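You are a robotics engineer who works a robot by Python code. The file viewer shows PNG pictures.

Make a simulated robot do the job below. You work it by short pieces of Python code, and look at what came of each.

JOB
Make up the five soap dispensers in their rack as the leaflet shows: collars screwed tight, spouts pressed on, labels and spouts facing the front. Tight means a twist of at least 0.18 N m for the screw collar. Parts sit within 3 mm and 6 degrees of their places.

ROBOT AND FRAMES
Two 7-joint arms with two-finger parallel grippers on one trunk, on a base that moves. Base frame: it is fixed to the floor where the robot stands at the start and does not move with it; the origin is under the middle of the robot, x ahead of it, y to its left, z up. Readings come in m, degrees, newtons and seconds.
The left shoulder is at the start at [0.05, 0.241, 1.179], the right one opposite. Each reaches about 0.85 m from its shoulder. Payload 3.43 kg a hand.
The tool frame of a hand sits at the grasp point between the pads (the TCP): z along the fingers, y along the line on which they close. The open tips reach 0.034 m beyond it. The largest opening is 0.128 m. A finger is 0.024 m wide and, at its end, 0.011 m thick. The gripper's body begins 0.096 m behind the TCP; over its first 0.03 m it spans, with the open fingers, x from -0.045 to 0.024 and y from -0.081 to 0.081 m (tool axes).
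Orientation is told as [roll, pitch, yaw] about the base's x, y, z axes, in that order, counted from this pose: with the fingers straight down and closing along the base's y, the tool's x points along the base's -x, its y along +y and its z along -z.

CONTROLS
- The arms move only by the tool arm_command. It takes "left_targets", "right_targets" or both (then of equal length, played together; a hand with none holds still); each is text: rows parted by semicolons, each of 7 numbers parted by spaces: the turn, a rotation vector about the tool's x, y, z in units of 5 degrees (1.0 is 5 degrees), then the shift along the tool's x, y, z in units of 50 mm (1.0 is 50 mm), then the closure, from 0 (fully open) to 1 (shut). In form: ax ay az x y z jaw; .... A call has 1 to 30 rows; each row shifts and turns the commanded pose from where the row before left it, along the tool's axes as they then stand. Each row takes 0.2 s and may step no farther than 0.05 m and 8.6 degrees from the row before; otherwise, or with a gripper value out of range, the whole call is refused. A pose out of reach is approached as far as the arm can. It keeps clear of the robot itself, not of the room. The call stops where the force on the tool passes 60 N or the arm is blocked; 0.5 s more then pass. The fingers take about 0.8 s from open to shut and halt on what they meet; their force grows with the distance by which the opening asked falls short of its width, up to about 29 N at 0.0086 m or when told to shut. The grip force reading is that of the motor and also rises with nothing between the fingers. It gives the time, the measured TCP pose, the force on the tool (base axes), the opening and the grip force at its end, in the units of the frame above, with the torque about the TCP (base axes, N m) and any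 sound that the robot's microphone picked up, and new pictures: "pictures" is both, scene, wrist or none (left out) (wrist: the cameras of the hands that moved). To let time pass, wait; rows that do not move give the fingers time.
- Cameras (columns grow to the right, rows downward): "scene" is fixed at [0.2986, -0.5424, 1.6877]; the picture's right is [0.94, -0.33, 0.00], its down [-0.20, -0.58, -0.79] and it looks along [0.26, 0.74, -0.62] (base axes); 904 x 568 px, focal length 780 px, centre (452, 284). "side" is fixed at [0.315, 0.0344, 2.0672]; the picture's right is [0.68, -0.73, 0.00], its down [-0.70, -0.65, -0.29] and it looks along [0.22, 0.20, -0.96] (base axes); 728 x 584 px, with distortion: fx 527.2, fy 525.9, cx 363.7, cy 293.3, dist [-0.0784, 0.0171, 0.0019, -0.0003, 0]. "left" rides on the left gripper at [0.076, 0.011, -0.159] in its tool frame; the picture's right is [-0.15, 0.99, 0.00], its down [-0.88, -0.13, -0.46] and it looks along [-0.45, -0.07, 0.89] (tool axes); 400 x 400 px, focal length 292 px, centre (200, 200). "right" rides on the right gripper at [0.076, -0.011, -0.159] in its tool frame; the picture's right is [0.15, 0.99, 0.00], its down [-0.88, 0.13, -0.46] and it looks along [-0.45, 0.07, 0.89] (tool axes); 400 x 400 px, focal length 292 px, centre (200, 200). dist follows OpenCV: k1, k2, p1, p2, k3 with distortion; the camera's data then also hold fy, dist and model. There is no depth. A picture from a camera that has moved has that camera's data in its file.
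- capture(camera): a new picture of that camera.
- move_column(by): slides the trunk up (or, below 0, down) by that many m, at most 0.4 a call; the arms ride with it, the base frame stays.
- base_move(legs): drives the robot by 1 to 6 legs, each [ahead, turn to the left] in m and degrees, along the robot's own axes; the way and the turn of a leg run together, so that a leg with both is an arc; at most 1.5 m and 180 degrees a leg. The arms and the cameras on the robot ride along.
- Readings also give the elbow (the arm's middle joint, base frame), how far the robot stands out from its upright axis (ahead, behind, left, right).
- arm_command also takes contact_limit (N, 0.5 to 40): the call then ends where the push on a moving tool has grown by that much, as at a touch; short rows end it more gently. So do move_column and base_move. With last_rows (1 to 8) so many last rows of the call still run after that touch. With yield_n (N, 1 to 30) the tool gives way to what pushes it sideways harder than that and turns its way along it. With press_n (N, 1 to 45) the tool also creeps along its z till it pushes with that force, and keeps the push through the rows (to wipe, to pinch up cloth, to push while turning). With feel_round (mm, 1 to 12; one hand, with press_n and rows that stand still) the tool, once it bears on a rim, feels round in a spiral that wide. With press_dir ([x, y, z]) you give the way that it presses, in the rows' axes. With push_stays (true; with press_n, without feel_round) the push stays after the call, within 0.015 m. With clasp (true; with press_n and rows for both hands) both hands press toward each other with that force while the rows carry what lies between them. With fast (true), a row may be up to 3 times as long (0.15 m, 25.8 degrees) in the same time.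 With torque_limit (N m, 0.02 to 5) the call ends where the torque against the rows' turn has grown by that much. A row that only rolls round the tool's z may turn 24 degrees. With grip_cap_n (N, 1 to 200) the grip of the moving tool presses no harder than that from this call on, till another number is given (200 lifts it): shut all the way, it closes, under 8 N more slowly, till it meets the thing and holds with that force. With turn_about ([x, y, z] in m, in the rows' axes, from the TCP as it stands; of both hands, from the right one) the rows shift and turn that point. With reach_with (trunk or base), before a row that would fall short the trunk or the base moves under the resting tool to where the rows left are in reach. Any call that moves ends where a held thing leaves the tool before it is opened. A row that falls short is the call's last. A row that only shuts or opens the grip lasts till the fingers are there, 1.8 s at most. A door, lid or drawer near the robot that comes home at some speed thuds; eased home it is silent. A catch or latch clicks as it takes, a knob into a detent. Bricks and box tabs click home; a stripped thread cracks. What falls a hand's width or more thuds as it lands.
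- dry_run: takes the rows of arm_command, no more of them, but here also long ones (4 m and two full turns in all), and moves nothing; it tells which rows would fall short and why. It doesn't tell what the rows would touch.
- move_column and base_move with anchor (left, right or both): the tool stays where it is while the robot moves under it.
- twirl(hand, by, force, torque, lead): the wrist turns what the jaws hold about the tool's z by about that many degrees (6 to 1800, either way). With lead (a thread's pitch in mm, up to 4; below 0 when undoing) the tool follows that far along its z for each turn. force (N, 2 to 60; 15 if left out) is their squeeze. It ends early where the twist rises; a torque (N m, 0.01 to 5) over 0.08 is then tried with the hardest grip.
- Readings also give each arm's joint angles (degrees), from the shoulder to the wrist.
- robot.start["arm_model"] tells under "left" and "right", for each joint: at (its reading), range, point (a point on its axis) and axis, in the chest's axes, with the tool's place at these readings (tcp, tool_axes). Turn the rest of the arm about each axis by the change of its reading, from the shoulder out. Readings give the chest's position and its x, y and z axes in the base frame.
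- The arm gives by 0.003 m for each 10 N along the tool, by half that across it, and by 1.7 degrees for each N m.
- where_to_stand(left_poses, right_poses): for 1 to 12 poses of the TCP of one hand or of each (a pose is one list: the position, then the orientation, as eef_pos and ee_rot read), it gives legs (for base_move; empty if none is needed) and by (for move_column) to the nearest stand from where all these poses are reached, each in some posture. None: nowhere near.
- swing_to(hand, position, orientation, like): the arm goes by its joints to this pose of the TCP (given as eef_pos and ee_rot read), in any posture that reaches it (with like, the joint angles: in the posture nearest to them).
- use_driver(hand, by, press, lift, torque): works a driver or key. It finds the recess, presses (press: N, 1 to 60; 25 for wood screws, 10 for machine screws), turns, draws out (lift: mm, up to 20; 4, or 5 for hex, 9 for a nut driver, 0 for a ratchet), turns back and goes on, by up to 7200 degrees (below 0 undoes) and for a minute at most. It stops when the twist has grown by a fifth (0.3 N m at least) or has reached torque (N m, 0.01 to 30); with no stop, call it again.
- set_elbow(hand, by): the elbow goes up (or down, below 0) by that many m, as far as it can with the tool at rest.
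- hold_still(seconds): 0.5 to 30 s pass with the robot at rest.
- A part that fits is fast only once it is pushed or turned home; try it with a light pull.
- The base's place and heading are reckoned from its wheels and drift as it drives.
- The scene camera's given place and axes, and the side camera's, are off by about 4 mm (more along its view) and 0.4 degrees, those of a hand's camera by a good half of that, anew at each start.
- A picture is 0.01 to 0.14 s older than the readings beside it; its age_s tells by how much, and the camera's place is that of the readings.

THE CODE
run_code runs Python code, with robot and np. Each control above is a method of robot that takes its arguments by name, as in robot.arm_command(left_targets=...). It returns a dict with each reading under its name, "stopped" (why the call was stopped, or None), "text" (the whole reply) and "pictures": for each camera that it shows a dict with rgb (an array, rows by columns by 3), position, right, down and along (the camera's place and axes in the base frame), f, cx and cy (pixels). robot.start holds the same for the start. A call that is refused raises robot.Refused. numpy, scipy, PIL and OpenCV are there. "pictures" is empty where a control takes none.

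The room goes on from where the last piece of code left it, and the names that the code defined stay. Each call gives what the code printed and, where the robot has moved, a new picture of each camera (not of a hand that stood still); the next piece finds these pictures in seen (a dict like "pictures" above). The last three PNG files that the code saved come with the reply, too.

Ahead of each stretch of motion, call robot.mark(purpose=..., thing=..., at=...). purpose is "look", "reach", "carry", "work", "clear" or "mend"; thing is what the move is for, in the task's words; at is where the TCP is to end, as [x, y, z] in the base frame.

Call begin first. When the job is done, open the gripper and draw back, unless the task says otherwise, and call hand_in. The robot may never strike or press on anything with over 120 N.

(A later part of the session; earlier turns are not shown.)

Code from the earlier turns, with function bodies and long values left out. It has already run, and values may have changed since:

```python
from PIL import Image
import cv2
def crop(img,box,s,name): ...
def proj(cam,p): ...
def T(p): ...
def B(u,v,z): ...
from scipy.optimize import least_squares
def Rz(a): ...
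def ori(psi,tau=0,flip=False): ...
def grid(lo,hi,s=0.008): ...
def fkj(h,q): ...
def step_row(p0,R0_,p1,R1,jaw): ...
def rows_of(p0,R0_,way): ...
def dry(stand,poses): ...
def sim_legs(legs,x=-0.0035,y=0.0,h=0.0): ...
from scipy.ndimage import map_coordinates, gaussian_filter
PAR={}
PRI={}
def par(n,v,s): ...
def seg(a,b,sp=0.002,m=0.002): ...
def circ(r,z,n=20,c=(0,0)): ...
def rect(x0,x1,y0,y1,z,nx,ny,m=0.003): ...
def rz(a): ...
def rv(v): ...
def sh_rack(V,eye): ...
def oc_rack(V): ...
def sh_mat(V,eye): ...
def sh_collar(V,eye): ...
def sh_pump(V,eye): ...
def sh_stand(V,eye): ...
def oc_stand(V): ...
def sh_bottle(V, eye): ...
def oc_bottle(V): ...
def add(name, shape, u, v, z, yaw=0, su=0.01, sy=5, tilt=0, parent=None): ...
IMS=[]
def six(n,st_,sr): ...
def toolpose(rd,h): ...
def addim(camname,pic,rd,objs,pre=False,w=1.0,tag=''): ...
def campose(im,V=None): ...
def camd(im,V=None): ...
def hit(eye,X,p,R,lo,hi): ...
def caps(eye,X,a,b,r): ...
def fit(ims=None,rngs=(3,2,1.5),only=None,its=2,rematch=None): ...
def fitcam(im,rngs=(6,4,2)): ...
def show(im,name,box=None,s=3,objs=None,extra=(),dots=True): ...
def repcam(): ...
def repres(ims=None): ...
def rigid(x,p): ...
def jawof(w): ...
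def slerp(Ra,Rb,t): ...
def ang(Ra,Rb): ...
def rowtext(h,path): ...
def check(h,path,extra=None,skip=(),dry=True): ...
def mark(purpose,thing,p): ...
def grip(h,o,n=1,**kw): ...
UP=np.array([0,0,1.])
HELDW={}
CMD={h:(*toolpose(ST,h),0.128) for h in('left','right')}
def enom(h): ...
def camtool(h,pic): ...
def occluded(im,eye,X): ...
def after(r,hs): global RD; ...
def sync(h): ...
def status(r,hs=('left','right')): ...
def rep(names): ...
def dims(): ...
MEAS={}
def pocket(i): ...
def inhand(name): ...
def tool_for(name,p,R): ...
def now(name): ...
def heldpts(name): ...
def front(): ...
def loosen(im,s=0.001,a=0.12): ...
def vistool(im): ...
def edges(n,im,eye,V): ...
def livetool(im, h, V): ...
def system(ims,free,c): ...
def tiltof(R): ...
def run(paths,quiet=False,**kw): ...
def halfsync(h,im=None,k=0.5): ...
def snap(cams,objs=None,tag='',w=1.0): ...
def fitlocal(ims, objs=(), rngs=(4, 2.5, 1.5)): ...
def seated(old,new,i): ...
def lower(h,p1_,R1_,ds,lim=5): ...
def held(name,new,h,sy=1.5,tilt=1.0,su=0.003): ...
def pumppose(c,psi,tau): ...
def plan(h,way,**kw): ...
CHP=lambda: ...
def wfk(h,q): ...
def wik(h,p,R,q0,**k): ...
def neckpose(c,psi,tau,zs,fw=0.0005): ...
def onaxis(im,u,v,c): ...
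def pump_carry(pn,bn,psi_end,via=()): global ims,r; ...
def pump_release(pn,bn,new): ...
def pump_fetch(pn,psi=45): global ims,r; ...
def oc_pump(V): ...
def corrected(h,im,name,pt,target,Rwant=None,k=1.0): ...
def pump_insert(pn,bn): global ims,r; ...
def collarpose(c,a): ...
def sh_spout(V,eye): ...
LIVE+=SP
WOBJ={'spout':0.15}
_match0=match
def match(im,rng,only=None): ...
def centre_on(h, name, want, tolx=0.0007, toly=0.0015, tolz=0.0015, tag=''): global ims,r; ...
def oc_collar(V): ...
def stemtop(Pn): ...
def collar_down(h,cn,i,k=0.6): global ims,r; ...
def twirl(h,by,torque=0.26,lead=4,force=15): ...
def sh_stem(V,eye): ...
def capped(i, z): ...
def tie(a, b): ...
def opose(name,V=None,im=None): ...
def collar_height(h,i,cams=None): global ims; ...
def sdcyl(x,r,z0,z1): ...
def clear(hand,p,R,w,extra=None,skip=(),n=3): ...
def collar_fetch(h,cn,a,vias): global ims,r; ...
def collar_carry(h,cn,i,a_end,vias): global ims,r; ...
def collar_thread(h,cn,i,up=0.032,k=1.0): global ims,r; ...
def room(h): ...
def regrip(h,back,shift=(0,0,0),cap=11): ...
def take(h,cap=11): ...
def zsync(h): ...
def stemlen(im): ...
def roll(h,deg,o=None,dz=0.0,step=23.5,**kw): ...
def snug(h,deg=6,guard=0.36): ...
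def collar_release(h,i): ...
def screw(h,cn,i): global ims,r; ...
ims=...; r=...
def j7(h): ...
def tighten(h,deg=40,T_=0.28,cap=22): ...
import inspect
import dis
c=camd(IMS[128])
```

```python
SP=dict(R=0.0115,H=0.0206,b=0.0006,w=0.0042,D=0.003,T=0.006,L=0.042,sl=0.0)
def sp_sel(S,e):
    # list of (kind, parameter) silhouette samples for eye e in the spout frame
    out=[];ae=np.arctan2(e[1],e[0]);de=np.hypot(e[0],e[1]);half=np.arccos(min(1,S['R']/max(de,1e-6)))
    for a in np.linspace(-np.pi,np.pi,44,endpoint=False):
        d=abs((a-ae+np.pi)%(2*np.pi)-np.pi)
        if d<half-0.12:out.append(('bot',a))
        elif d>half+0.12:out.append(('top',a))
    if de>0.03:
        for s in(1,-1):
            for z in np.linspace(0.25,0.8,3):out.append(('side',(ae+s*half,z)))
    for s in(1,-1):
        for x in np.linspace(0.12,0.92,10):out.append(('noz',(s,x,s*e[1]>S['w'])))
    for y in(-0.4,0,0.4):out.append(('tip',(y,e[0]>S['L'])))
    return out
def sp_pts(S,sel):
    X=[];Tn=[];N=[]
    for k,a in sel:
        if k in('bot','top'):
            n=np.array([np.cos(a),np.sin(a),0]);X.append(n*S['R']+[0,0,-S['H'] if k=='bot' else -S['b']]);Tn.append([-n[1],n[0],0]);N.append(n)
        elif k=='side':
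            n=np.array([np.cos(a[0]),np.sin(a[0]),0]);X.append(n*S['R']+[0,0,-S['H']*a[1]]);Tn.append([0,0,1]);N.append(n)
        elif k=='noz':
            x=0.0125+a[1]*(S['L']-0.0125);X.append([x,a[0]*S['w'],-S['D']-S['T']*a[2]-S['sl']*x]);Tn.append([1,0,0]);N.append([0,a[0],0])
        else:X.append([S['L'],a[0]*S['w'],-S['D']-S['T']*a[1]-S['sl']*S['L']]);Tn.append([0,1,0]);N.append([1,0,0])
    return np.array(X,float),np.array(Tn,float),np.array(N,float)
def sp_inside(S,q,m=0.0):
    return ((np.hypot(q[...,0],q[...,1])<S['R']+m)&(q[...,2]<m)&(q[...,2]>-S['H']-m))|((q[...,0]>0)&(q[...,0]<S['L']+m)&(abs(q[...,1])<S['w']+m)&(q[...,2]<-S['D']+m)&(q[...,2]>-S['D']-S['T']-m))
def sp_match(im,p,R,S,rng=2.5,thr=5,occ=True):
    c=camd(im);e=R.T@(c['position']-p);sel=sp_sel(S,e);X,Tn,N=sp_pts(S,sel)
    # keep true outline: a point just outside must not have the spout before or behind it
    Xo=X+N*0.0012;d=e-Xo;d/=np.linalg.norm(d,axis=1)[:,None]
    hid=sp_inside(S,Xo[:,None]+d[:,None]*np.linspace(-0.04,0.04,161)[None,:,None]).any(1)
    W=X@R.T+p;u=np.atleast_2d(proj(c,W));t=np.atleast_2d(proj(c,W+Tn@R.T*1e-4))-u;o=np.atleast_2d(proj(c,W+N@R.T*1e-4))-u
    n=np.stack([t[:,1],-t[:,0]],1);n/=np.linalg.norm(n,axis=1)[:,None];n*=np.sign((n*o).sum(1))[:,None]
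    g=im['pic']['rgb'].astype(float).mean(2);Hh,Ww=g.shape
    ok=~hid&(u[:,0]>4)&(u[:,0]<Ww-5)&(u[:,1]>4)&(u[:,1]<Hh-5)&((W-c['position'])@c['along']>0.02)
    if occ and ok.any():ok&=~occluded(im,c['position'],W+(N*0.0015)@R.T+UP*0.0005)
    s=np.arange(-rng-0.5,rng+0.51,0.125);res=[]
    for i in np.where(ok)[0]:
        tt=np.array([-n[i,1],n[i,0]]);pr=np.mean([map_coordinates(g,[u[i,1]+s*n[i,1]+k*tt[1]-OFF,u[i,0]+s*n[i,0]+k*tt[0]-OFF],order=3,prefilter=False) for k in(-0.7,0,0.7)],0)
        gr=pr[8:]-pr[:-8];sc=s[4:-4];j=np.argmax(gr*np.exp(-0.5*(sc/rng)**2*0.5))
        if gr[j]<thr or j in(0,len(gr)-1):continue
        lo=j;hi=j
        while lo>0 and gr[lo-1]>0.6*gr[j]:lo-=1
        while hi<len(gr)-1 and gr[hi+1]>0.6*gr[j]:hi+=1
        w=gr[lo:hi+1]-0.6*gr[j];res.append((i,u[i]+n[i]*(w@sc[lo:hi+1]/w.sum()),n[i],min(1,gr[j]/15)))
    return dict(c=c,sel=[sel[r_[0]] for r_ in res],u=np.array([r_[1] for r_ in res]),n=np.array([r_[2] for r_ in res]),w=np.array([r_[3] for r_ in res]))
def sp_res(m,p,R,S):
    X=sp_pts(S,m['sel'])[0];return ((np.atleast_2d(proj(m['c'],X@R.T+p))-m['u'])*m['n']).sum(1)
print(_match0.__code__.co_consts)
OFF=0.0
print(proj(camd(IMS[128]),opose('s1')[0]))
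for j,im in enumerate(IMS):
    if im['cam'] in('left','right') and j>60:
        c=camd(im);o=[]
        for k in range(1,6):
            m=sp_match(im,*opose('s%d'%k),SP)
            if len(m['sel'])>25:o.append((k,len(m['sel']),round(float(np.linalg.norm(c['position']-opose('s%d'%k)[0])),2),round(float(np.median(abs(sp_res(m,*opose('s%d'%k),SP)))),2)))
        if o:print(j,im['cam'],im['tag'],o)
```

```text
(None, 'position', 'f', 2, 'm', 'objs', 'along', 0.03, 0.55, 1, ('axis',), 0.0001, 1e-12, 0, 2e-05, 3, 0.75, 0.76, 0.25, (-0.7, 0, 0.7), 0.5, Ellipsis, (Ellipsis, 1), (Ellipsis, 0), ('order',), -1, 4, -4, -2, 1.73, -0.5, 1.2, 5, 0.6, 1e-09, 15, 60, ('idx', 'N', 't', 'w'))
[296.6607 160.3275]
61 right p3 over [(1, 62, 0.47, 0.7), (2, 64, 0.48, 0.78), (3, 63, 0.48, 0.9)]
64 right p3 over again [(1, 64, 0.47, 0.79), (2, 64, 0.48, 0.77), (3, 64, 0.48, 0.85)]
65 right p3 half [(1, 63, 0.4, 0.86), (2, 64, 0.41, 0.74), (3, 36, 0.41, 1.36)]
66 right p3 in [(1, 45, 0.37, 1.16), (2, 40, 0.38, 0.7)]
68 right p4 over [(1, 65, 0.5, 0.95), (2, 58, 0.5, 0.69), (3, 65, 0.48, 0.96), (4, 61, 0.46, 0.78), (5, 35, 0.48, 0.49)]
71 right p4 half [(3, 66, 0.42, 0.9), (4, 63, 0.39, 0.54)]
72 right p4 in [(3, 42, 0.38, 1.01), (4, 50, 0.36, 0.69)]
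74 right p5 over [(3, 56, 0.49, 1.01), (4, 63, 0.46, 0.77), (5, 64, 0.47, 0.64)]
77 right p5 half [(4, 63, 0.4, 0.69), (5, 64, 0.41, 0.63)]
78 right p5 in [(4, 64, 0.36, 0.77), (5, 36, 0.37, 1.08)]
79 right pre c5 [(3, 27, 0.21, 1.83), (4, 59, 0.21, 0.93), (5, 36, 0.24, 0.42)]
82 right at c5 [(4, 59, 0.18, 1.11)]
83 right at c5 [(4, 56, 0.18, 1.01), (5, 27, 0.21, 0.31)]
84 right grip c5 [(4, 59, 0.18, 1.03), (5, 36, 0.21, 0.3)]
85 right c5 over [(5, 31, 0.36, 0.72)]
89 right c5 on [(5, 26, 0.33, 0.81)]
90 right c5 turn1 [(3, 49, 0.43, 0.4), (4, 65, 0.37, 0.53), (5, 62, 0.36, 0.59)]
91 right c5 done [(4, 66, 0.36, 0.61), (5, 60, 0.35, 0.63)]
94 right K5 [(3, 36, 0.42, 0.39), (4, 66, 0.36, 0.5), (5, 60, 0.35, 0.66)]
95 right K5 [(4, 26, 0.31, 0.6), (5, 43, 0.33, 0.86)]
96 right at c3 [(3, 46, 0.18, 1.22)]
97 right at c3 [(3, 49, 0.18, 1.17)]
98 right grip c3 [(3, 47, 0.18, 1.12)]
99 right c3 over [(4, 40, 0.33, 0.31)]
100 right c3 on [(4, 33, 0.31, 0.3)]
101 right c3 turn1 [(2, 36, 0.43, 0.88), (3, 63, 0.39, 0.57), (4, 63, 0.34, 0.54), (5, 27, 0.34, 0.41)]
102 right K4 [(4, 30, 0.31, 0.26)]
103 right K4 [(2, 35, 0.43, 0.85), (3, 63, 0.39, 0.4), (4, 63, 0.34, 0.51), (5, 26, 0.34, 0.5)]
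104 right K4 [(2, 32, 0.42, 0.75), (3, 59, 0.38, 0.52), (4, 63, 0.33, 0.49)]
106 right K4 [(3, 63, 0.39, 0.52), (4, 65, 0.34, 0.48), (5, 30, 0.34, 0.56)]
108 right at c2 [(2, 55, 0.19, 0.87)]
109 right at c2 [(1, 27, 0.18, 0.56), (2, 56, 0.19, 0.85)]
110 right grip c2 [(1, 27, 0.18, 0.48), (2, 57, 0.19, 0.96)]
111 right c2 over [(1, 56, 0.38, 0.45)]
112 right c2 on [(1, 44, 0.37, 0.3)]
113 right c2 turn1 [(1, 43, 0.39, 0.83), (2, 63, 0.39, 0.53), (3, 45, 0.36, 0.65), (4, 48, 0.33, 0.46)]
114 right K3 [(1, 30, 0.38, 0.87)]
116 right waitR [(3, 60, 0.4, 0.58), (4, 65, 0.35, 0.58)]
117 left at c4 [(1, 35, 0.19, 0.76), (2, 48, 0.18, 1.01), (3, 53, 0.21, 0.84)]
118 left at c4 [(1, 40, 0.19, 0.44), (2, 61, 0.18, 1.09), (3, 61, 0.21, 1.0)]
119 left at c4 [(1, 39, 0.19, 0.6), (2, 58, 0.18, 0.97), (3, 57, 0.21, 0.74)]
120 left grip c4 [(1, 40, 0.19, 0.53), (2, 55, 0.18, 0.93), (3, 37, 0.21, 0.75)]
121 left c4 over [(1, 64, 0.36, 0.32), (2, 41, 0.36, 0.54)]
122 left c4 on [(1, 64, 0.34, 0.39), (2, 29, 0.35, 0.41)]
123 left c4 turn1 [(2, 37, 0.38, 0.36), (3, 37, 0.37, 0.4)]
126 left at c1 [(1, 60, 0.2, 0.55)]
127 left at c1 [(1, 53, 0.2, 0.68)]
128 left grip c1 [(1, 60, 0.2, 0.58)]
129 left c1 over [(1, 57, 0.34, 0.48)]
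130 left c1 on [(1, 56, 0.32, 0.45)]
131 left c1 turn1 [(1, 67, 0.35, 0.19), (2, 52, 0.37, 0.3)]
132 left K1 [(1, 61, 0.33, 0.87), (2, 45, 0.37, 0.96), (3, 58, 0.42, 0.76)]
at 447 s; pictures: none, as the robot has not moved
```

```python
OFF=0.5
keys=['R','H','b','w','D','T','L','sl'];sig=dict(R=.001,H=.002,b=.0004,w=.001,D=.002,T=.002,L=.003,sl=0.05)
SP0=dict(SP)
use=[j for j,im in enumerate(IMS) if im['cam'] in('left','right') and j>=79]
PO={k:np.array([*opose('s%d'%k)[0][:2],PAR['s%d.a'%k]]) for k in range(1,6)};zs=0.843
for rng in(2.5,1.8,1.5):
    MS=[(j,k,sp_match(IMS[j],np.r_[PO[k][:2],zs],rz(PO[k][2]),SP,rng)) for j in use for k in range(1,6)]
    MS=[x for x in MS if len(x[2]['sel'])>25]
    js=sorted({j for j,_,_ in MS})
    def f(x):
        S={k:SP0[k]+sig[k]*x[i] for i,k in enumerate(keys)};z=0.8224+S['H']+0.0005*x[8];P=x[9:24].reshape(5,3);D=x[24:].reshape(-1,3);out=[x[:9],x[24:]]
        for j,k,m in MS:
            p=np.r_[P[k-1,:2]*1e-3,z]+D[js.index(j)]*0.0004;out.append(sp_res(m,p,rz(P[k-1,2]),S)*m['w']/0.3)
        return np.concatenate(out)
    x0=np.r_[[(SP[k]-SP0[k])/sig[k] for k in keys],0,np.concatenate([PO[k]*[1e3,1e3,1] for k in range(1,6)]),np.zeros(3*len(js))]
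    s=least_squares(f,x0,loss='soft_l1',max_nfev=8);x=s.x
    SP={k:SP0[k]+sig[k]*x[i] for i,k in enumerate(keys)};zs=0.8224+SP['H']+0.0005*x[8];PO={k:x[9:24].reshape(5,3)[k-1]*[1e-3,1e-3,1] for k in range(1,6)}
    print({k:round(v*1e3,2) for k,v in SP.items()},'zs',round(zs,4),'med',np.median(abs(s.fun[24:]))*0.3)
for k in PO:print(k,PO[k][:2].round(4),np.degrees(PO[k][2]).round(1))
def sp_show(im,p,R,name,m=None,pad=14,s=8):
    c=camd(im);e=R.T@(c['position']-p);X=sp_pts(SP,m['sel'] if m else sp_sel(SP,e))[0];u=proj(c,X@R.T+p)
    x0,y0=np.maximum(0,(u.min(0)-pad).astype(int));x1,y1=np.minimum(im['pic']['rgb'].shape[1::-1],(u.max(0)+pad).astype(int))
    I=Image.fromarray(im['pic']['rgb'][y0:y1,x0:x1]).resize(((x1-x0)*s,(y1-y0)*s),Image.BICUBIC);from PIL import ImageDraw;d=ImageDraw.Draw(I)
    for a,b in (u-[x0,y0])*s:d.ellipse([a-2,b-2,a+2,b+2],fill=(255,0,0))
    I.save(name)
for j,k,nm in((128,1,'a.png'),(119,2,'b.png'),(84,4,'c.png')):
    p,R=np.r_[PO[k][:2],zs],rz(PO[k][2]);sp_show(IMS[j],p,R,nm,sp_match(IMS[j],p,R,SP))
```

```text
{'R': np.float64(11.53), 'H': np.float64(18.48), 'b': np.float64(0.72), 'w': np.float64(4.54), 'D': np.float64(2.0), 'T': np.float64(4.68), 'L': np.float64(41.7), 'sl': np.float64(-18.18)} zs 0.8415 med 0.32746673204024385
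{'R': np.float64(11.53), 'H': np.float64(18.38), 'b': np.float64(0.74), 'w': np.float64(4.67), 'D': np.float64(1.8), 'T': np.float64(4.45), 'L': np.float64(41.9), 'sl': np.float64(-11.28)} zs 0.8419 med 0.22059539329702
{'R': np.float64(11.52), 'H': np.float64(18.99), 'b': np.float64(0.71), 'w': np.float64(4.68), 'D': np.float64(1.79), 'T': np.float64(4.41), 'L': np.float64(41.78), 'sl': np.float64(-1.8)} zs 0.8422 med 0.24855408079271185
1 [0.5678 0.3709] -94.8
2 [0.518  0.3158] 180.3
3 [0.5181 0.2337] -179.9
4 [0.5615 0.1535] -131.8
5 [0.537  0.0764] -183.3
at 447 s; pictures: a.png, b.png, c.png
```

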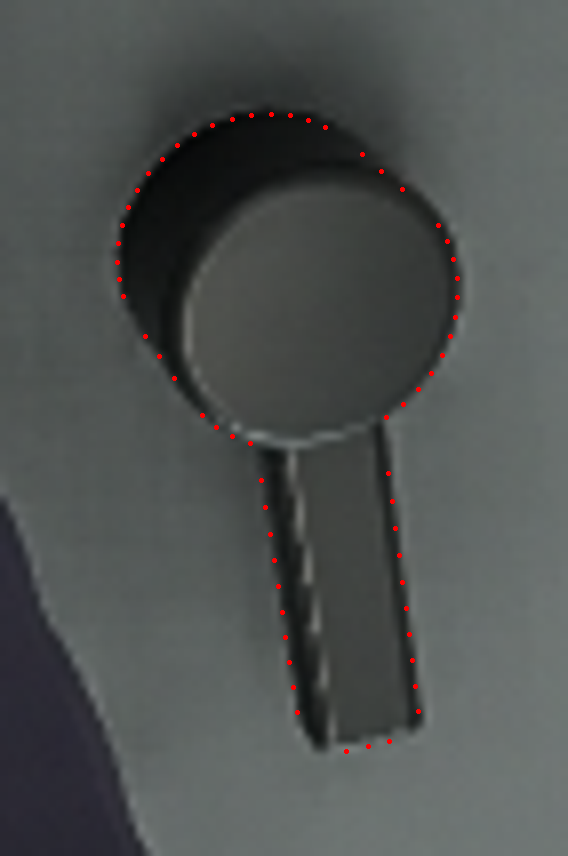

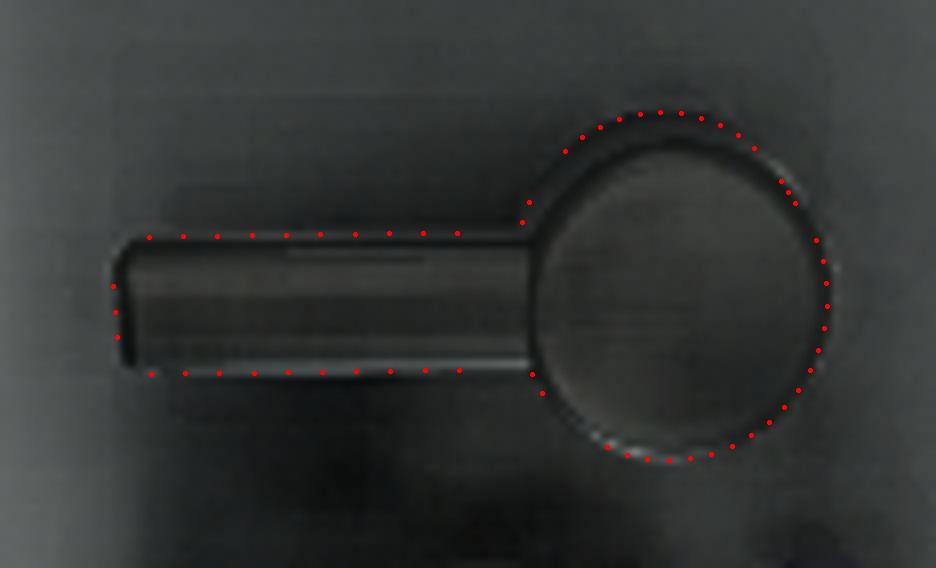

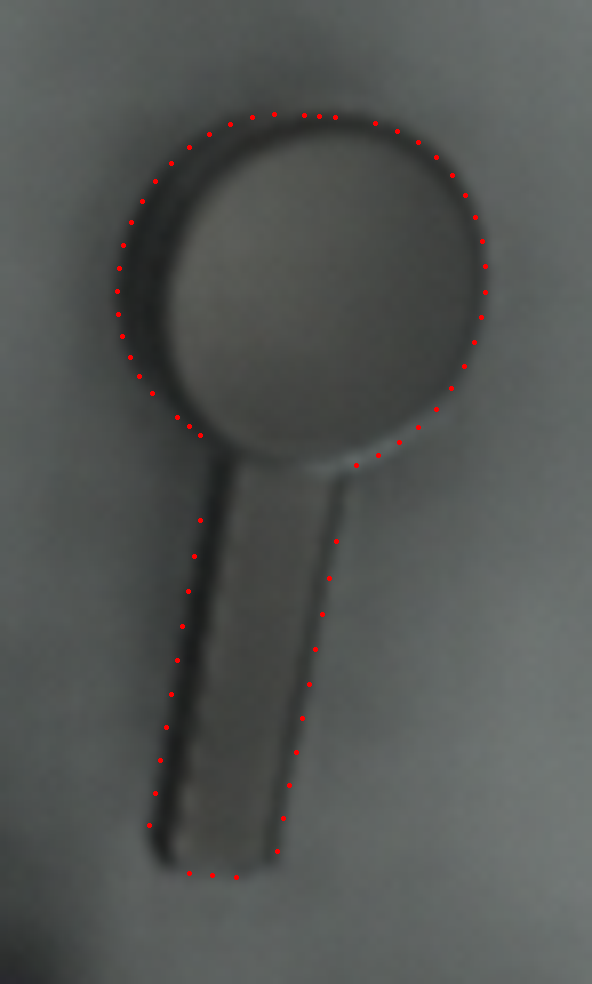

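```python
SP['H']=0.0193;SP['sl']=0.0;ZS=0.8421;WOBJ['spout']=0.0
PAR['zs']=ZS;PRI['zs']=(ZS,1e-5)
for k in PO:
    for n_,v_ in zip('uva',PO[k]):PAR['s%d.%s'%(k,n_)]=float(v_);PRI['s%d.%s'%(k,n_)]=(float(v_),PRI['s%d.%s'%(k,n_)][1])
def sp_fit(im,p,R,sxy=0.005,sz=0.0004,sa=8,st=0.01,rngs=(4,2.5,1.5),occ=True,thr=4):
    sg=np.array([sxy,sxy,sz,np.radians(st),np.radians(st),np.radians(sa)]);x=np.zeros(6)
    pose=lambda x:(p+x[:3]*sg[:3],rv(x[3:]*sg[3:])@R)
    for rng in rngs:
        m=sp_match(im,*pose(x),SP,rng,thr,occ)
        if len(m['sel'])<8:print('too few edges');return p,R,m
        s=least_squares(lambda x:np.r_[x,sp_res(m,*pose(x),SP)*m['w']/max(0.35,rng/4)],x,loss='cauchy');x=s.x
    print('spout fit: n',len(m['sel']),'median px %.2f'%np.median(abs(sp_res(m,*pose(x),SP))));return (*pose(x),m)
def yawof(R):return np.degrees(np.arctan2(R[1,0],R[0,0]))
def wrap(a):return (a+180)%360-180
def spout_look(h,k,tag='at'):
    global ims
    ims=snap([h],tag='%s s%d'%(tag,k));fitlocal(ims,[]);p,R,m=sp_fit(ims[0],*opose('s%d'%k),rngs=(6,4,2.5,1.5));sp_show(ims[0],p,R,'a.png',m,s=6)
    tp_,Rt=livetool(ims[0],h,PAR);e=Rt.T@(p-tp_);da=wrap(yawof(R)-180-yawof(Rt))
    print('spout',p.round(4),'yaw %.1f'%yawof(R),'in tool mm',(e*1e3).round(2),'yaw off %.1f'%da,'lean',tiltof(Rt));return p,R,e,da
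def spout_reach(h,k,vias,w=0.039,other=None):
    global r
    c,Rs=opose('s%d'%k);pc=c+UP*0.0187;Rc_=ori(yawof(Rs)-180,0,True);p0,R0h=CMD[h][:2]
    way=[(np.array(x,float),slerp(R0h,Rc_,f),None if f<0.2 else w) for x,f in vias]+[(pc+UP*0.055,Rc_,w),(pc+UP*0.02,Rc_,None),(pc,Rc_,None)]
    path=plan(h,way,blend=([0.02]+[0.05]*(len(vias)-1) if vias else [])+[0.03,0.0])
    if not check(h,path):return False
    mark('reach','spout',pc);r=run({h:path,**(other or {})});return not r['stopped']
h='left';p0=CMD[h][0]
ok=spout_reach(h,1,[(p0+UP*0.065,0.0),((0.615,0.378,1.03),0.7)])
if ok:p,R,e,da=spout_look(h,1)
```

```text
left 10 rows; nearest: [(0.0063, 'K1', 0), (0.0068, 'table', 9), (0.0077, 's1', 8), (0.0093, 'B1', 0)]
every row is in reach
left at [0.5682 0.3698 0.8595] off cmd mm [ 0.3 -1.  -1.3] deg [ 0.1  -0.35  0.27] F [-0.7  0.4  0.2] M [ 0.01 -0.   -0.01] w 0.0392 g 0.0 q [ 79  32 -94 119  77 -86 -12]
t 449.5 chest z 1.1744 | left joints allow a turn about the tool's z of: [160.0, -190.0]
left {'rack': (23, 0.6), 'mat': (40, 0.1), 's1': (42, 0.91)} [-1.  -0.3 -0.2]
spout fit: n 62 median px 0.13
spout [0.5681 0.3718 0.8437] yaw -94.9 in tool mm [ 1.41  0.81 15.79] yaw off -0.4 lean [0.29 0.12]
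at 450 s; pictures: scene, left, side, a.png
```

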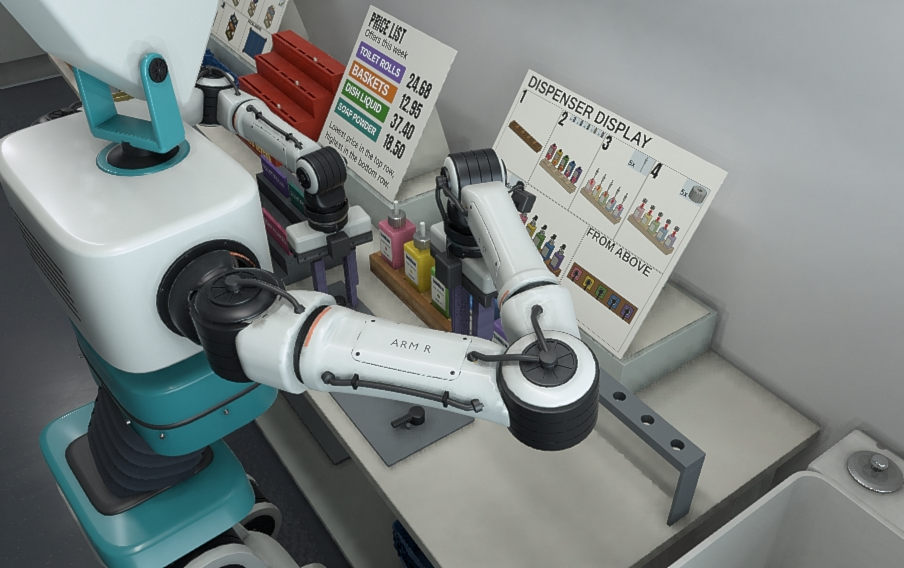

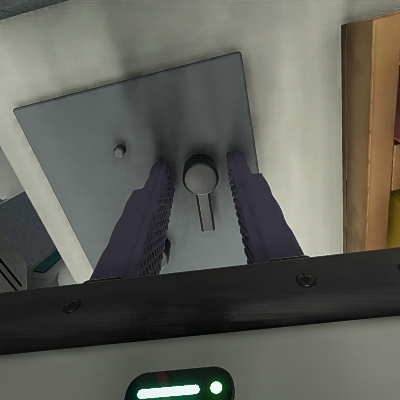

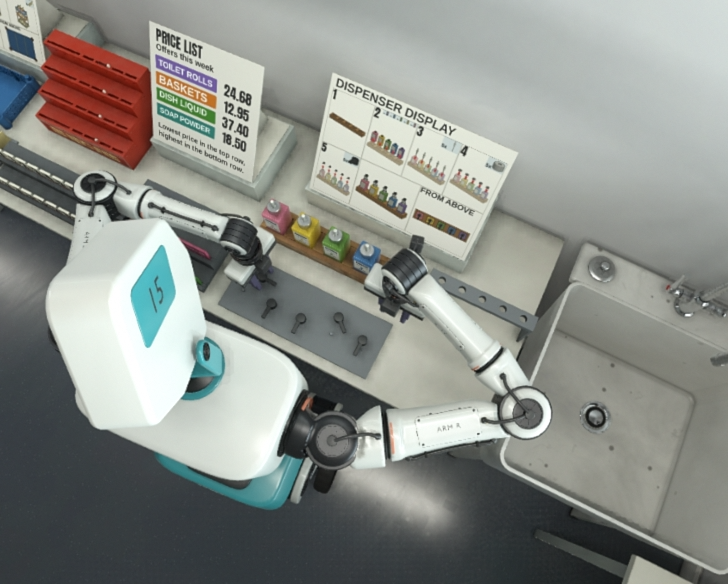

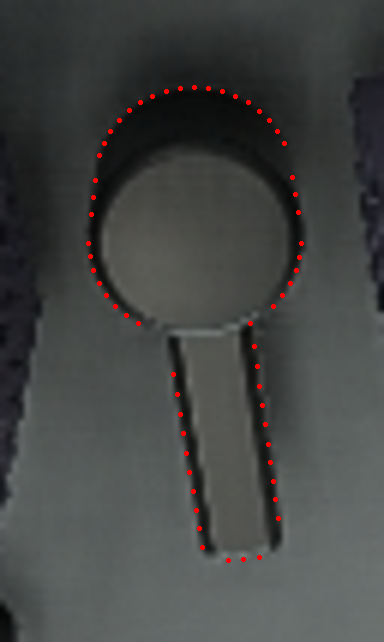

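```python
def sp_fit(im,p,R,sxy=0.005,sz=0.00005,sa=8,st=0.01,rngs=(4,2.5,1.5),occ=True,thr=4):
    sg=np.array([sxy,sxy,sz,np.radians(st),np.radians(st),np.radians(sa)]);x=np.zeros(6)
    pose=lambda x:(p+x[:3]*sg[:3],rv(x[3:]*sg[3:])@R)
    rob=lambda e:np.sign(e)*np.sqrt(np.log1p(e*e))
    for rng in rngs:
        m=sp_match(im,*pose(x),SP,rng,thr,occ)
        if len(m['sel'])<8:print('too few edges');return p,R,m
        x=least_squares(lambda x:np.r_[x,rob(sp_res(m,*pose(x),SP)*m['w']/max(0.35,rng/4))],x).x
    print('spout fit: n',len(m['sel']),'median px %.2f'%np.median(abs(sp_res(m,*pose(x),SP))));return (*pose(x),m)
INH={}
def spout_grip(h,k):
    global r,ims
    p,R=opose('s%d'%k);tp_,Rt=livetool(ims[0],h,PAR);p,R,m=sp_fit(ims[0],p,R,rngs=(6,4,2.5,1.5));t0=Rt.T@(p-tp_);Q0=Rt.T@R;z0=MEAS[h][0][2]
    r=grip(h,0.010);LIVE.remove('s%d'%k);HELDW[h]=0.023
    ims=snap([h],tag='grip s%d'%k);fitlocal(ims,[]);tp_,Rt=livetool(ims[0],h,PAR)
    t=t0*[1,0,1];t[2]=MEAS[h][0][2]-ZS
    p,R,m=sp_fit(ims[0],tp_+Rt@t,Rt@Q0,occ=False,rngs=(2.5,1.8,1.5));sp_show(ims[0],p,R,'a.png',m,s=6)
    INH[h]=(Rt.T@(p-tp_),Rt.T@R);print('before',(t0*1e3).round(2),'in hand',(INH[h][0]*1e3).round(2),'yaw off %.1f'%wrap(yawof(R)-180-yawof(Rt)))
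    return 0.0205<r[h+'_grip_width']<0.0245
print(spout_grip(h,1))
```

```text
spout fit: n 62 median px 0.18
left at [0.568  0.3697 0.8595] off cmd mm [ 0.2 -1.1 -1.3] deg [ 0.09 -0.36  0.27] F [ 0.1  0.6 -0.2] M [-0.02  0.01 -0.01] w 0.0233 g 28.8 q [ 79  32 -94 119  77 -86 -12]
t 450.3 chest z 1.1744 | left joints allow a turn about the tool's z of: [160.0, -190.0]
left {'rack': (23, 0.59), 'mat': (42, 0.07), 's2': (5, 0.85)} [-0.9 -0.3 -0.2]
spout fit: n 59 median px 0.18
before [ 0.84  0.65 17.4 ] in hand [ 0.72  0.03 17.38] yaw off 0.2
True
at 450 s; pictures: scene, left, side, a.png
```

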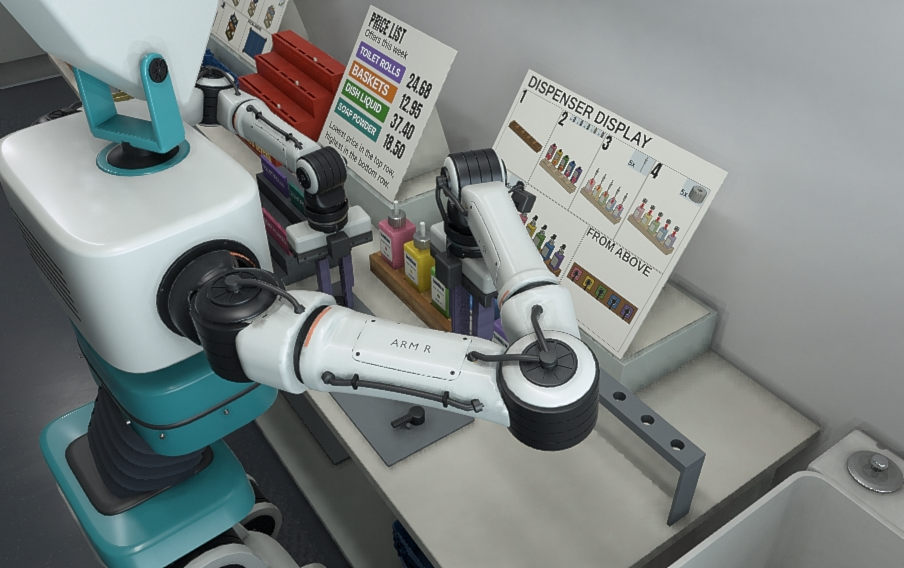

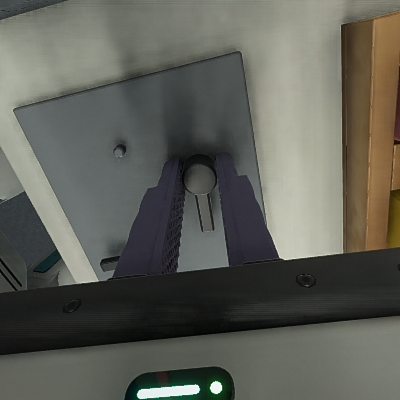

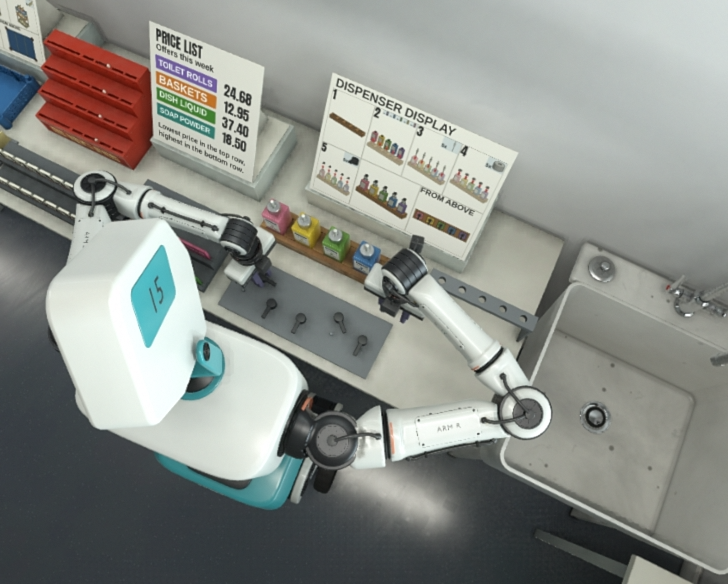

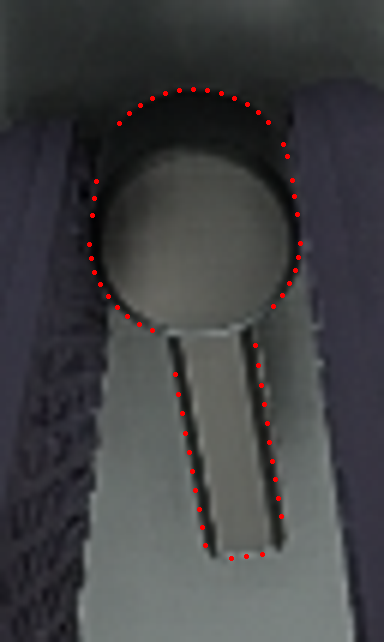

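```python
print('rack yaw',np.degrees(PAR['rack.a']),'stem',PAR['sH'],PAR['sR'])
FY=180+np.degrees(PAR['rack.a'])
def spts(h):
    t,Q=INH[h];q=np.vstack([grid((-0.0115,-0.0115,-SP['H']),(0.0115,0.0115,0)),grid((0,-0.005,-0.008),(0.042,0.005,0))]);return q@Q.T+t
def stemtip(i):return opose('S%d'%i)[0]+UP*PAR['sH']
def spout_carry(h,k,i,vias,gap=0.005):
    global r
    t,Q=INH[h];tR=Rz(FY)@Q.T;tp=stemtip(i)+UP*(gap+SP['H'])-tR@t;p0,R0h=CMD[h][:2]
    way=[(np.array(x,float),slerp(R0h,tR,f),None) for x,f in vias]+[(tp+UP*0.03,tR,None),(tp+UP*0.014,tR,None),(tp,tR,None)]
    path=plan(h,way,blend=[0.02]+[0.05]*(len(vias)-1)+[0.02,0.0])
    if not check(h,path,spts(h)):return False
    mark('carry','spout',tp-UP*gap);r=run({h:path});return not r['stopped']
def spout_over(h,i,tag='over'):
    global ims
    ims=snap([h],tag='%s S%d'%(tag,i));fitlocal(ims,['B%d'%i]);tp_,Rt=livetool(ims[0],h,PAR);t,Q=INH[h]
    q=tp_+Rt@(t+Q@[0,0,-SP['H']]);b=opose('B%d'%i)[0]
    print('mouth - stem tip mm',((q-stemtip(i))*1e3).round(2),'mouth - bottle axis',((q-b)*1e3)[:2].round(2),'lean',tiltof(Rt@Q),'yaw %.1f'%yawof(Rt@Q));return q,Rt@Q
p0=CMD[h][0]
ok=spout_carry(h,1,1,[(p0+UP*0.05,0.0),((0.61,0.38,1.045),0.6)])
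if ok:
    q,R=spout_over(h,1);rep(['B1','S1'])
    show(ims[0],'b.png',(120,90,280,280),5)
```

```text
rack yaw 0.10549244199696707 stem 0.026845508785370117 0.0037443378454606363
left 15 rows; nearest: [(0.005, 'S1', 14), (0.0216, 'table', 0), (0.0309, 'K1', 14), (0.0314, 'stud', 0)]
every row is in reach
left at [0.7071 0.3977 1.0188] off cmd mm [-0.  -0.2  1.7] deg [ 0.04 -0.4   0.19] F [ 0.9  0.3 -1. ] M [ 0.01 -0.03  0.  ] w 0.0233 g 29.4 q [  94   26  -82   88   93 -100 -123]
t 453.7 chest z 1.1766 | left joints allow a turn about the tool's z of: [40.0, -300.0]
left {'rack': (61, 0.44), 'mat': (24, 0.14), 'B1': (16, 0.19), 'B2': (31, 0.13), 'B3': (19, 0.18), 's4': (11, 0.41), 'K3': (7, 0.08), 'S2': (12, 0.71), 'K2': (23, 0.21), 'K1': (11, 0.75)} [0.4 0.8 0.1]
mouth - stem tip mm [-0.6  -0.45  6.98] mouth - bottle axis [-1.15 -0.3 ] lean [-0.39 -0.02] yaw -179.7
B1        [0.7084 0.3976 0.9466] yaw 179.5 sd mm [0.55, 0.32, 0.0] 
S1        [0.7079 0.3978 0.9486] yaw -0.0 sd mm [0.25, 0.42, 0.0]
at 454 s; pictures: scene, left, side, b.png
```

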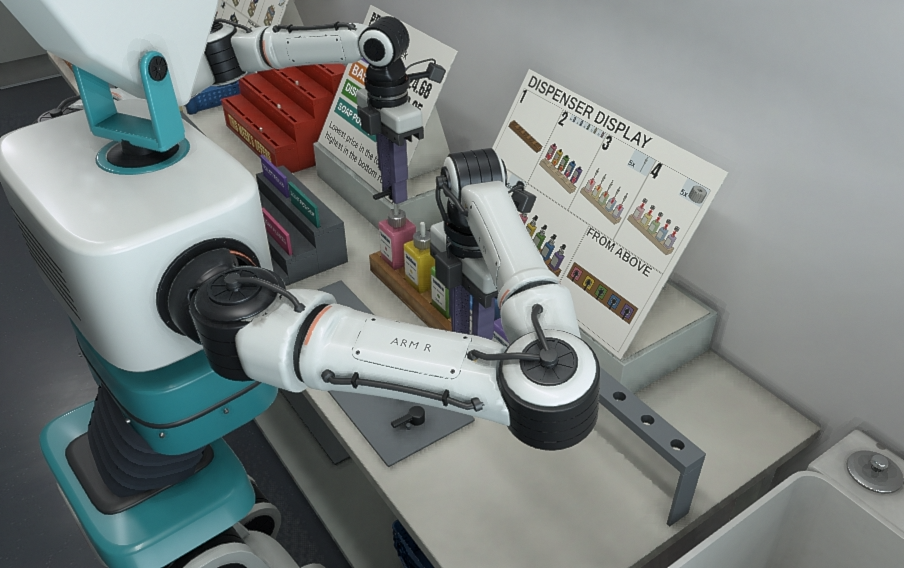

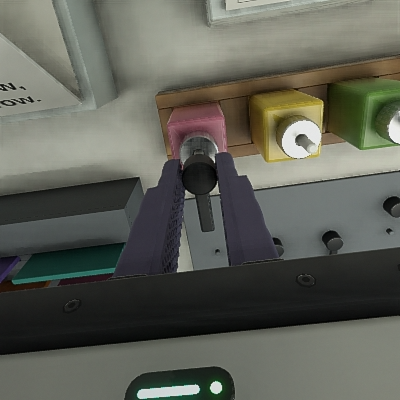

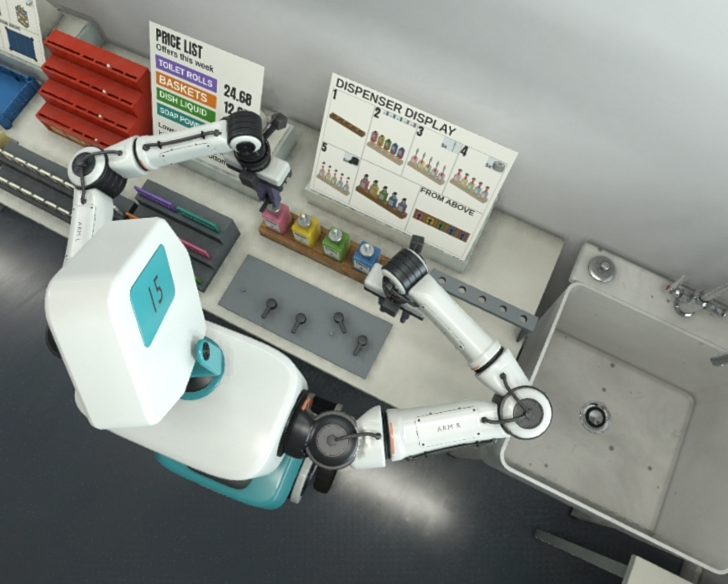

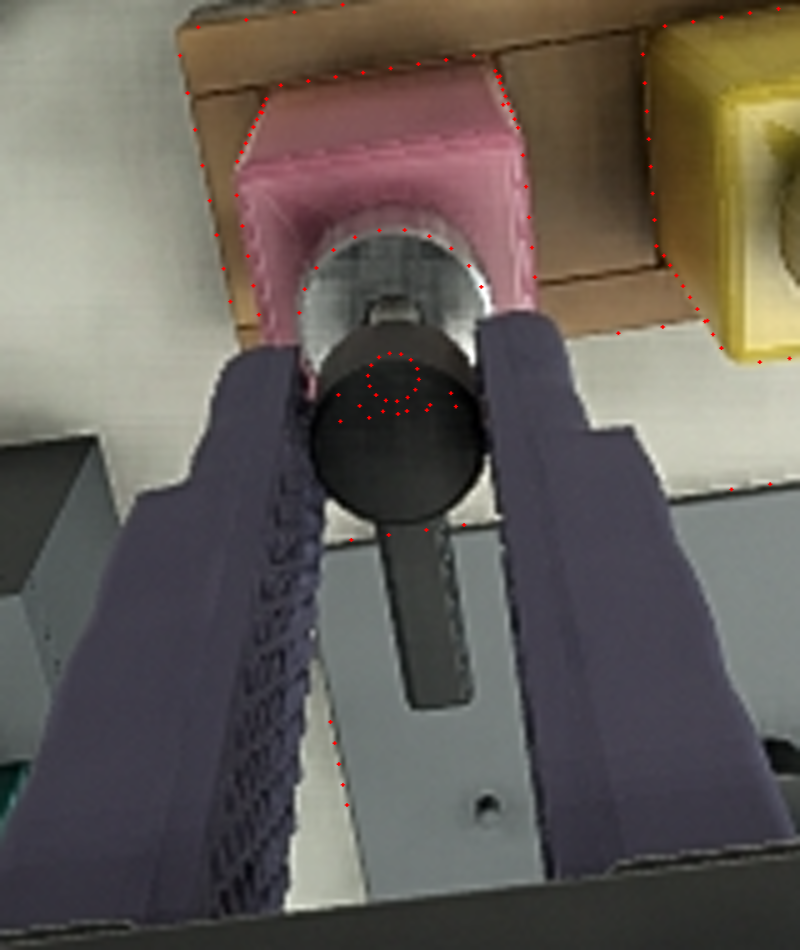

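```python
def spout_down(h,i,q,R,k=0.9,depth=0.012,lim=4):
    global r
    tgt=stemtip(i).copy();tgt[:2]=0.5*(tgt[:2]+opose('B%d'%i)[0][:2]);tgt[:2]=q[:2]+k*(tgt[:2]-q[:2]);tgt[2]+=0.003
    M=slerp(np.eye(3),Rz(FY)@R.T,0.6);tp_,_=livetool(ims[0],h,PAR);newt=tgt+M@(tp_-q)
    p1_,R1_=CMD[h][0]+(newt-tp_),M@CMD[h][1]
    mark('work','spout',p1_-UP*(0.003+depth))
    r=lower(h,p1_,R1_,[0.0015,0.003,0.0045]+list(np.arange(0.006,depth+0.0031,0.002)),lim=lim);return spout_over(h,i,'down')
q,R=spout_down(h,1,q,R);print(r['text'])
```

```text
left at [0.7091 0.3975 1.0013] off cmd mm [ 1.  -0.8  2.1] deg [-0.07 -0.05  0.4 ] F [-0.6  0.5  3.2] M [ 0.02  0.03 -0.03] w 0.0233 g 28.6 q [  93   26  -83   88   92  -98 -123]
t 455.8 chest z 1.1738 | left joints allow a turn about the tool's z of: [40.0, -290.0] | heard: snap
left {'rack': (56, 0.63), 'mat': (22, 0.12), 'B1': (22, 0.13), 'B2': (31, 0.21), 'B3': (14, 0.1), 'S2': (14, 0.79), 'K2': (23, 0.19), 'K1': (5, 1.39)} [0.3 1.  1.1]
mouth - stem tip mm [  0.24  -0.62 -11.31] mouth - bottle axis [-0.94 -0.  ] lean [0.22 0.11] yaw -179.6
clock: 455.8
left_eef_pos: [0.5719, 0.5766, 1.0013]
left_ee_rot: [0.4, -0.1, -163.8]
left_wrist_force: [-0.7, 0.3, 3.2]
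left_ft_torque: [0.01, 0.03, -0.03]
left_grip_width: 0.0233
left_gripper_force: 28.6
left_joint angles: [92.8, 26.0, -82.7, 88.0, 92.5, -98.3, -123.4]
left_elbow: [0.3352, 0.7541, 1.1917]
right_eef_pos: [0.5677, 0.1933, 0.9975]
right_ee_rot: [-0.4, -0.1, -166.8]
right_wrist_force: [-0.2, -0.4, 0.0]
right_ft_torque: [0.0, -0.02, 0.01]
right_grip_width: 0.0376
right_gripper_force: 0.0
right_joint angles: [93.8, 64.1, -81.4, 128.2, -81.0, 98.1, 73.7]
right_elbow: [0.5329, -0.1034, 1.1885]
left joints allow a turn about the tool's z of: [40.0, -290.0]
trunk travel left (down, up): [-0.348, 0.054]
robot x, y, heading: [0.1568, 0.2961, 22.0]
stands out: [0.591, 0.28, 0.424, 0.573]
chest position: [0.1542, 0.2945, 1.1738]
chest axes: [[0.928, 0.3726, 0.0005], [-0.3726, 0.928, 0.0], [-0.0005, -0.0001, 1.0]]
heard: snap
stops so far: 1
at 456 s; pictures: scene, left, side
```

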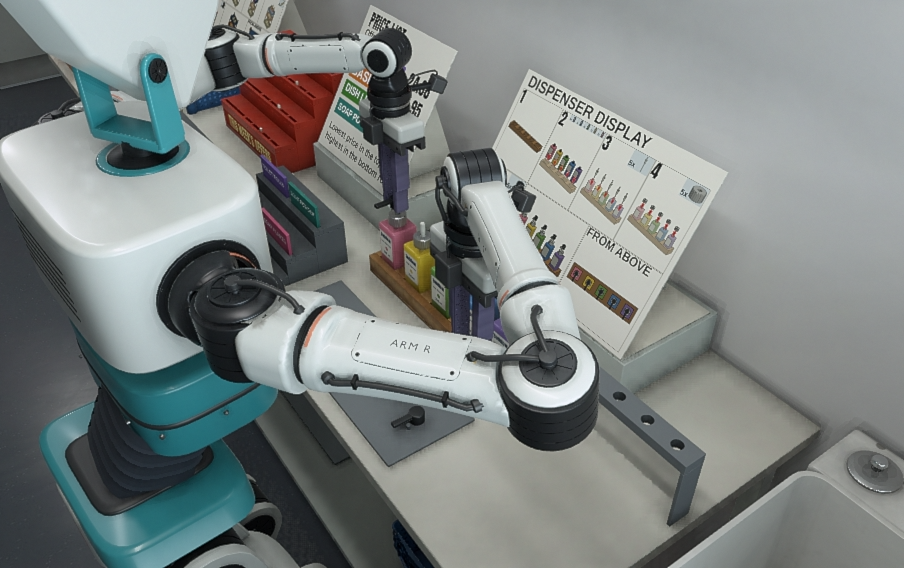

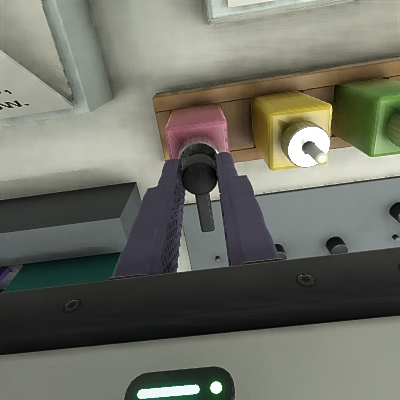

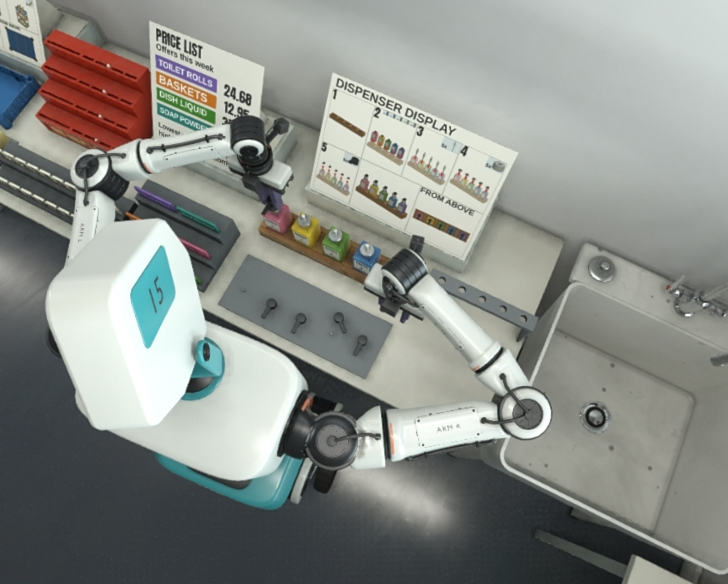

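```python
z0=MEAS[h][0][2];p,R,o=CMD[h]
r=run({h:[(p-UP*d,R,o) for d in (0.001,0.002,0.003,0.004,0.005)]},contact_limit=10)
print('sank mm',(z0-MEAS[h][0][2])*1e3);q,R=spout_over(h,1,'pressed')
```

```text
left at [0.7082 0.3976 1.0009] off cmd mm [ 0.1 -0.6  6.7] deg [ 0.05 -0.31  0.42] F [-1.8  1.7 11.8] M [0.04 0.1  0.04] w 0.0233 g 28.9 q [  93   26  -83   88   92  -98 -123]
t 457.2 chest z 1.1738 | left joints allow a turn about the tool's z of: [40.0, -290.0]
sank mm 0.4184869631203014
left {'rack': (58, 0.55), 'mat': (23, 0.16), 'B1': (20, 0.13), 'B2': (33, 0.14), 'B3': (14, 0.15), 'S2': (13, 1.06), 'K2': (23, 0.17), 'K1': (5, 1.14)} [0.6 0.6 0.6]
mouth - stem tip mm [  0.16  -0.76 -11.48] mouth - bottle axis [-0.86 -0.1 ] lean [-0.05  0.02] yaw -179.7
at 457 s; pictures: scene, side
```

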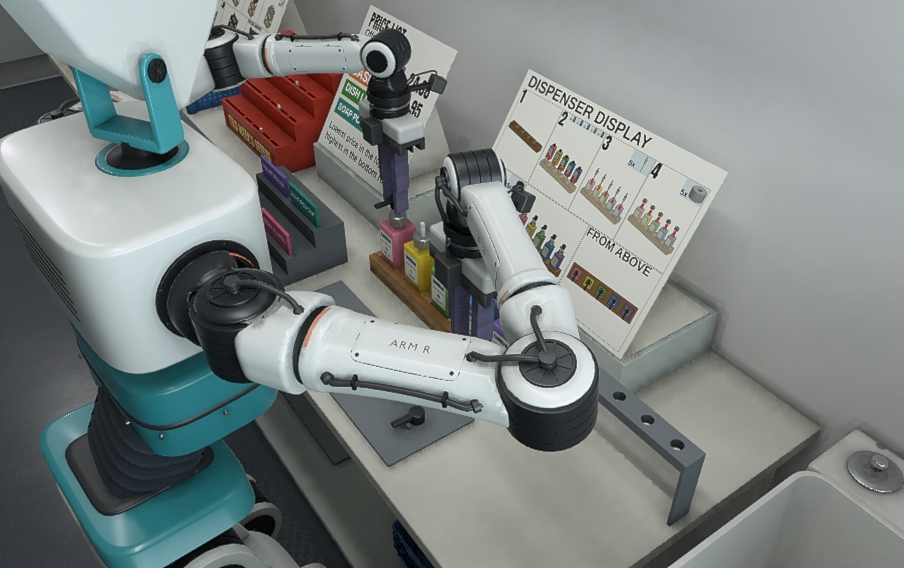

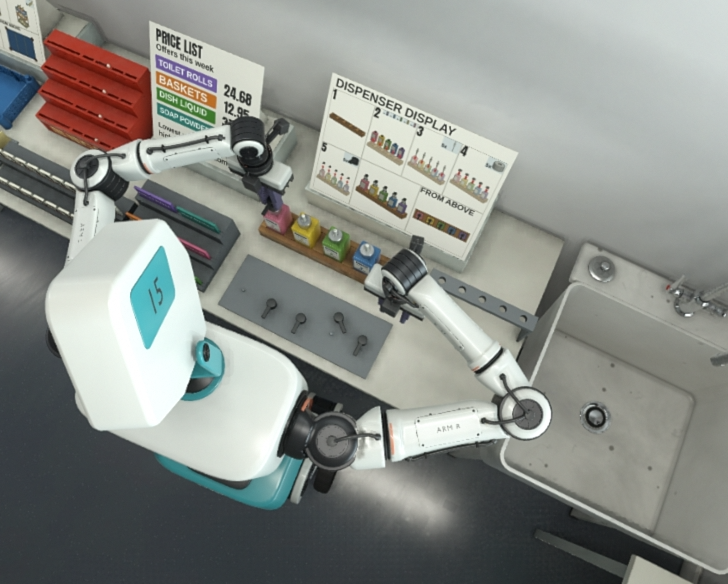

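```python
zh=MEAS[h][0][2];imA=ims[0];sA=robot.capture('scene')['pictures']['scene']['rgb']
p,R,o=CMD[h];ph=np.r_[p[:2],zh]
r=run({h:[(ph-UP*0.002,R,o),(ph+UP*0.001,R,o),(ph+UP*0.003,R,o)]+[(ph+UP*0.003,R,o)]*2},contact_limit=None) if False else run({h:[(ph-UP*0.002,R,o),(ph+UP*0.001,R,o),(ph+UP*0.003,R,o),(ph+UP*0.003,R,o),(ph+UP*0.003,R,o)]})
print('rose mm',(MEAS[h][0][2]-zh)*1e3)
sB=robot.capture('scene')['pictures']['scene']['rgb'];imB=snap([h],tag='pull')[0]
Image.fromarray(np.hstack([sA[170:290,360:440],sB[170:290,360:440]])).resize((160*7,120*7),Image.BICUBIC).save('a.png')
Image.fromarray(np.hstack([imA['pic']['rgb'][85:205,150:270],imB['pic']['rgb'][85:205,150:270]])).resize((240*5,120*5),Image.BICUBIC).save('b.png')
import cv2
def shift(a,b,box):
    x0,y0,x1,y1=box;A=a[y0:y1,x0:x1].astype(np.float32).mean(2);B_=b[y0:y1,x0:x1].astype(np.float32).mean(2);W=np.eye(2,3,dtype=np.float32)
    return cv2.findTransformECC(A,B_,W,cv2.MOTION_TRANSLATION,(3,100,1e-6),None,1)[1][:,2].round(2)
print('bottle in scene px',shift(sA,sB,(381,222,402,262)),'spout',shift(sA,sB,(372,190,386,210)),'rack',shift(sA,sB,(368,262,400,285)))
```

```text
Traceback (most recent call last):
  File "code92", line 1, in <module>
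    zh=MEAS[h][0][2];imA=ims[0];sA=robot.capture('scene')['pictures']['scene']['rgb']
                                   ~~~~~~~~~~~~~^^^^^^^^^
TypeError: Robot.__getattr__.<locals>.call() takes 0 positional arguments but 1 was given
at 457 s; pictures: none, as the robot has not moved
```

```python
import cv2
def cap(c):return robot.capture(camera=c)['pictures'][c]['rgb']
def shift(a,b,box):
    x0,y0,x1,y1=box;A=a[y0:y1,x0:x1].astype(np.float32).mean(2);B_=b[y0:y1,x0:x1].astype(np.float32).mean(2);W=np.eye(2,3,dtype=np.float32)
    try:return cv2.findTransformECC(A,B_,W,cv2.MOTION_TRANSLATION,(3,100,1e-6),None,1)[1][:,2].round(2)
    except Exception:return None
zh=MEAS[h][0][2];imA=ims[0];sA=cap('scene')
p,R,o=CMD[h];ph=np.r_[p[:2],zh]
r=run({h:[(ph-UP*0.002,R,o),(ph+UP*0.001,R,o),(ph+UP*0.002,R,o),(ph+UP*0.002,R,o),(ph+UP*0.002,R,o)]})
print('rose mm',(MEAS[h][0][2]-zh)*1e3)
sB=cap('scene');imB=snap([h],tag='pull')[0]
Image.fromarray(np.hstack([sA[170:290,360:440],sB[170:290,360:440]])).resize((160*7,120*7),Image.BICUBIC).save('a.png')
Image.fromarray(np.hstack([imA['pic']['rgb'][85:205,150:270],imB['pic']['rgb'][85:205,150:270]])).resize((240*5,120*5),Image.BICUBIC).save('b.png')
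print('bottle in scene px',shift(sA,sB,(381,222,402,262)),'spout',shift(sA,sB,(372,190,386,210)),'rack',shift(sA,sB,(368,262,400,285)))
```

```text
left at [0.7086 0.3974 1.003 ] off cmd mm [ 0.5 -0.9  0.2] deg [ 0.02 -0.18  0.24] F [ 0.8 -1.3 -1. ] M [ 0.03  0.04 -0.01] w 0.0233 g 28.8 q [  93   26  -83   88   93  -98 -123]
t 458.3 chest z 1.177 | left joints allow a turn about the tool's z of: [40.0, -290.0]
rose mm 2.166457157241286
bottle in scene px [-0.07 -1.23] spout [-0.29 -1.22] rack [-0.01  0.01]
at 458 s; pictures: scene, side, a.png, b.png
```

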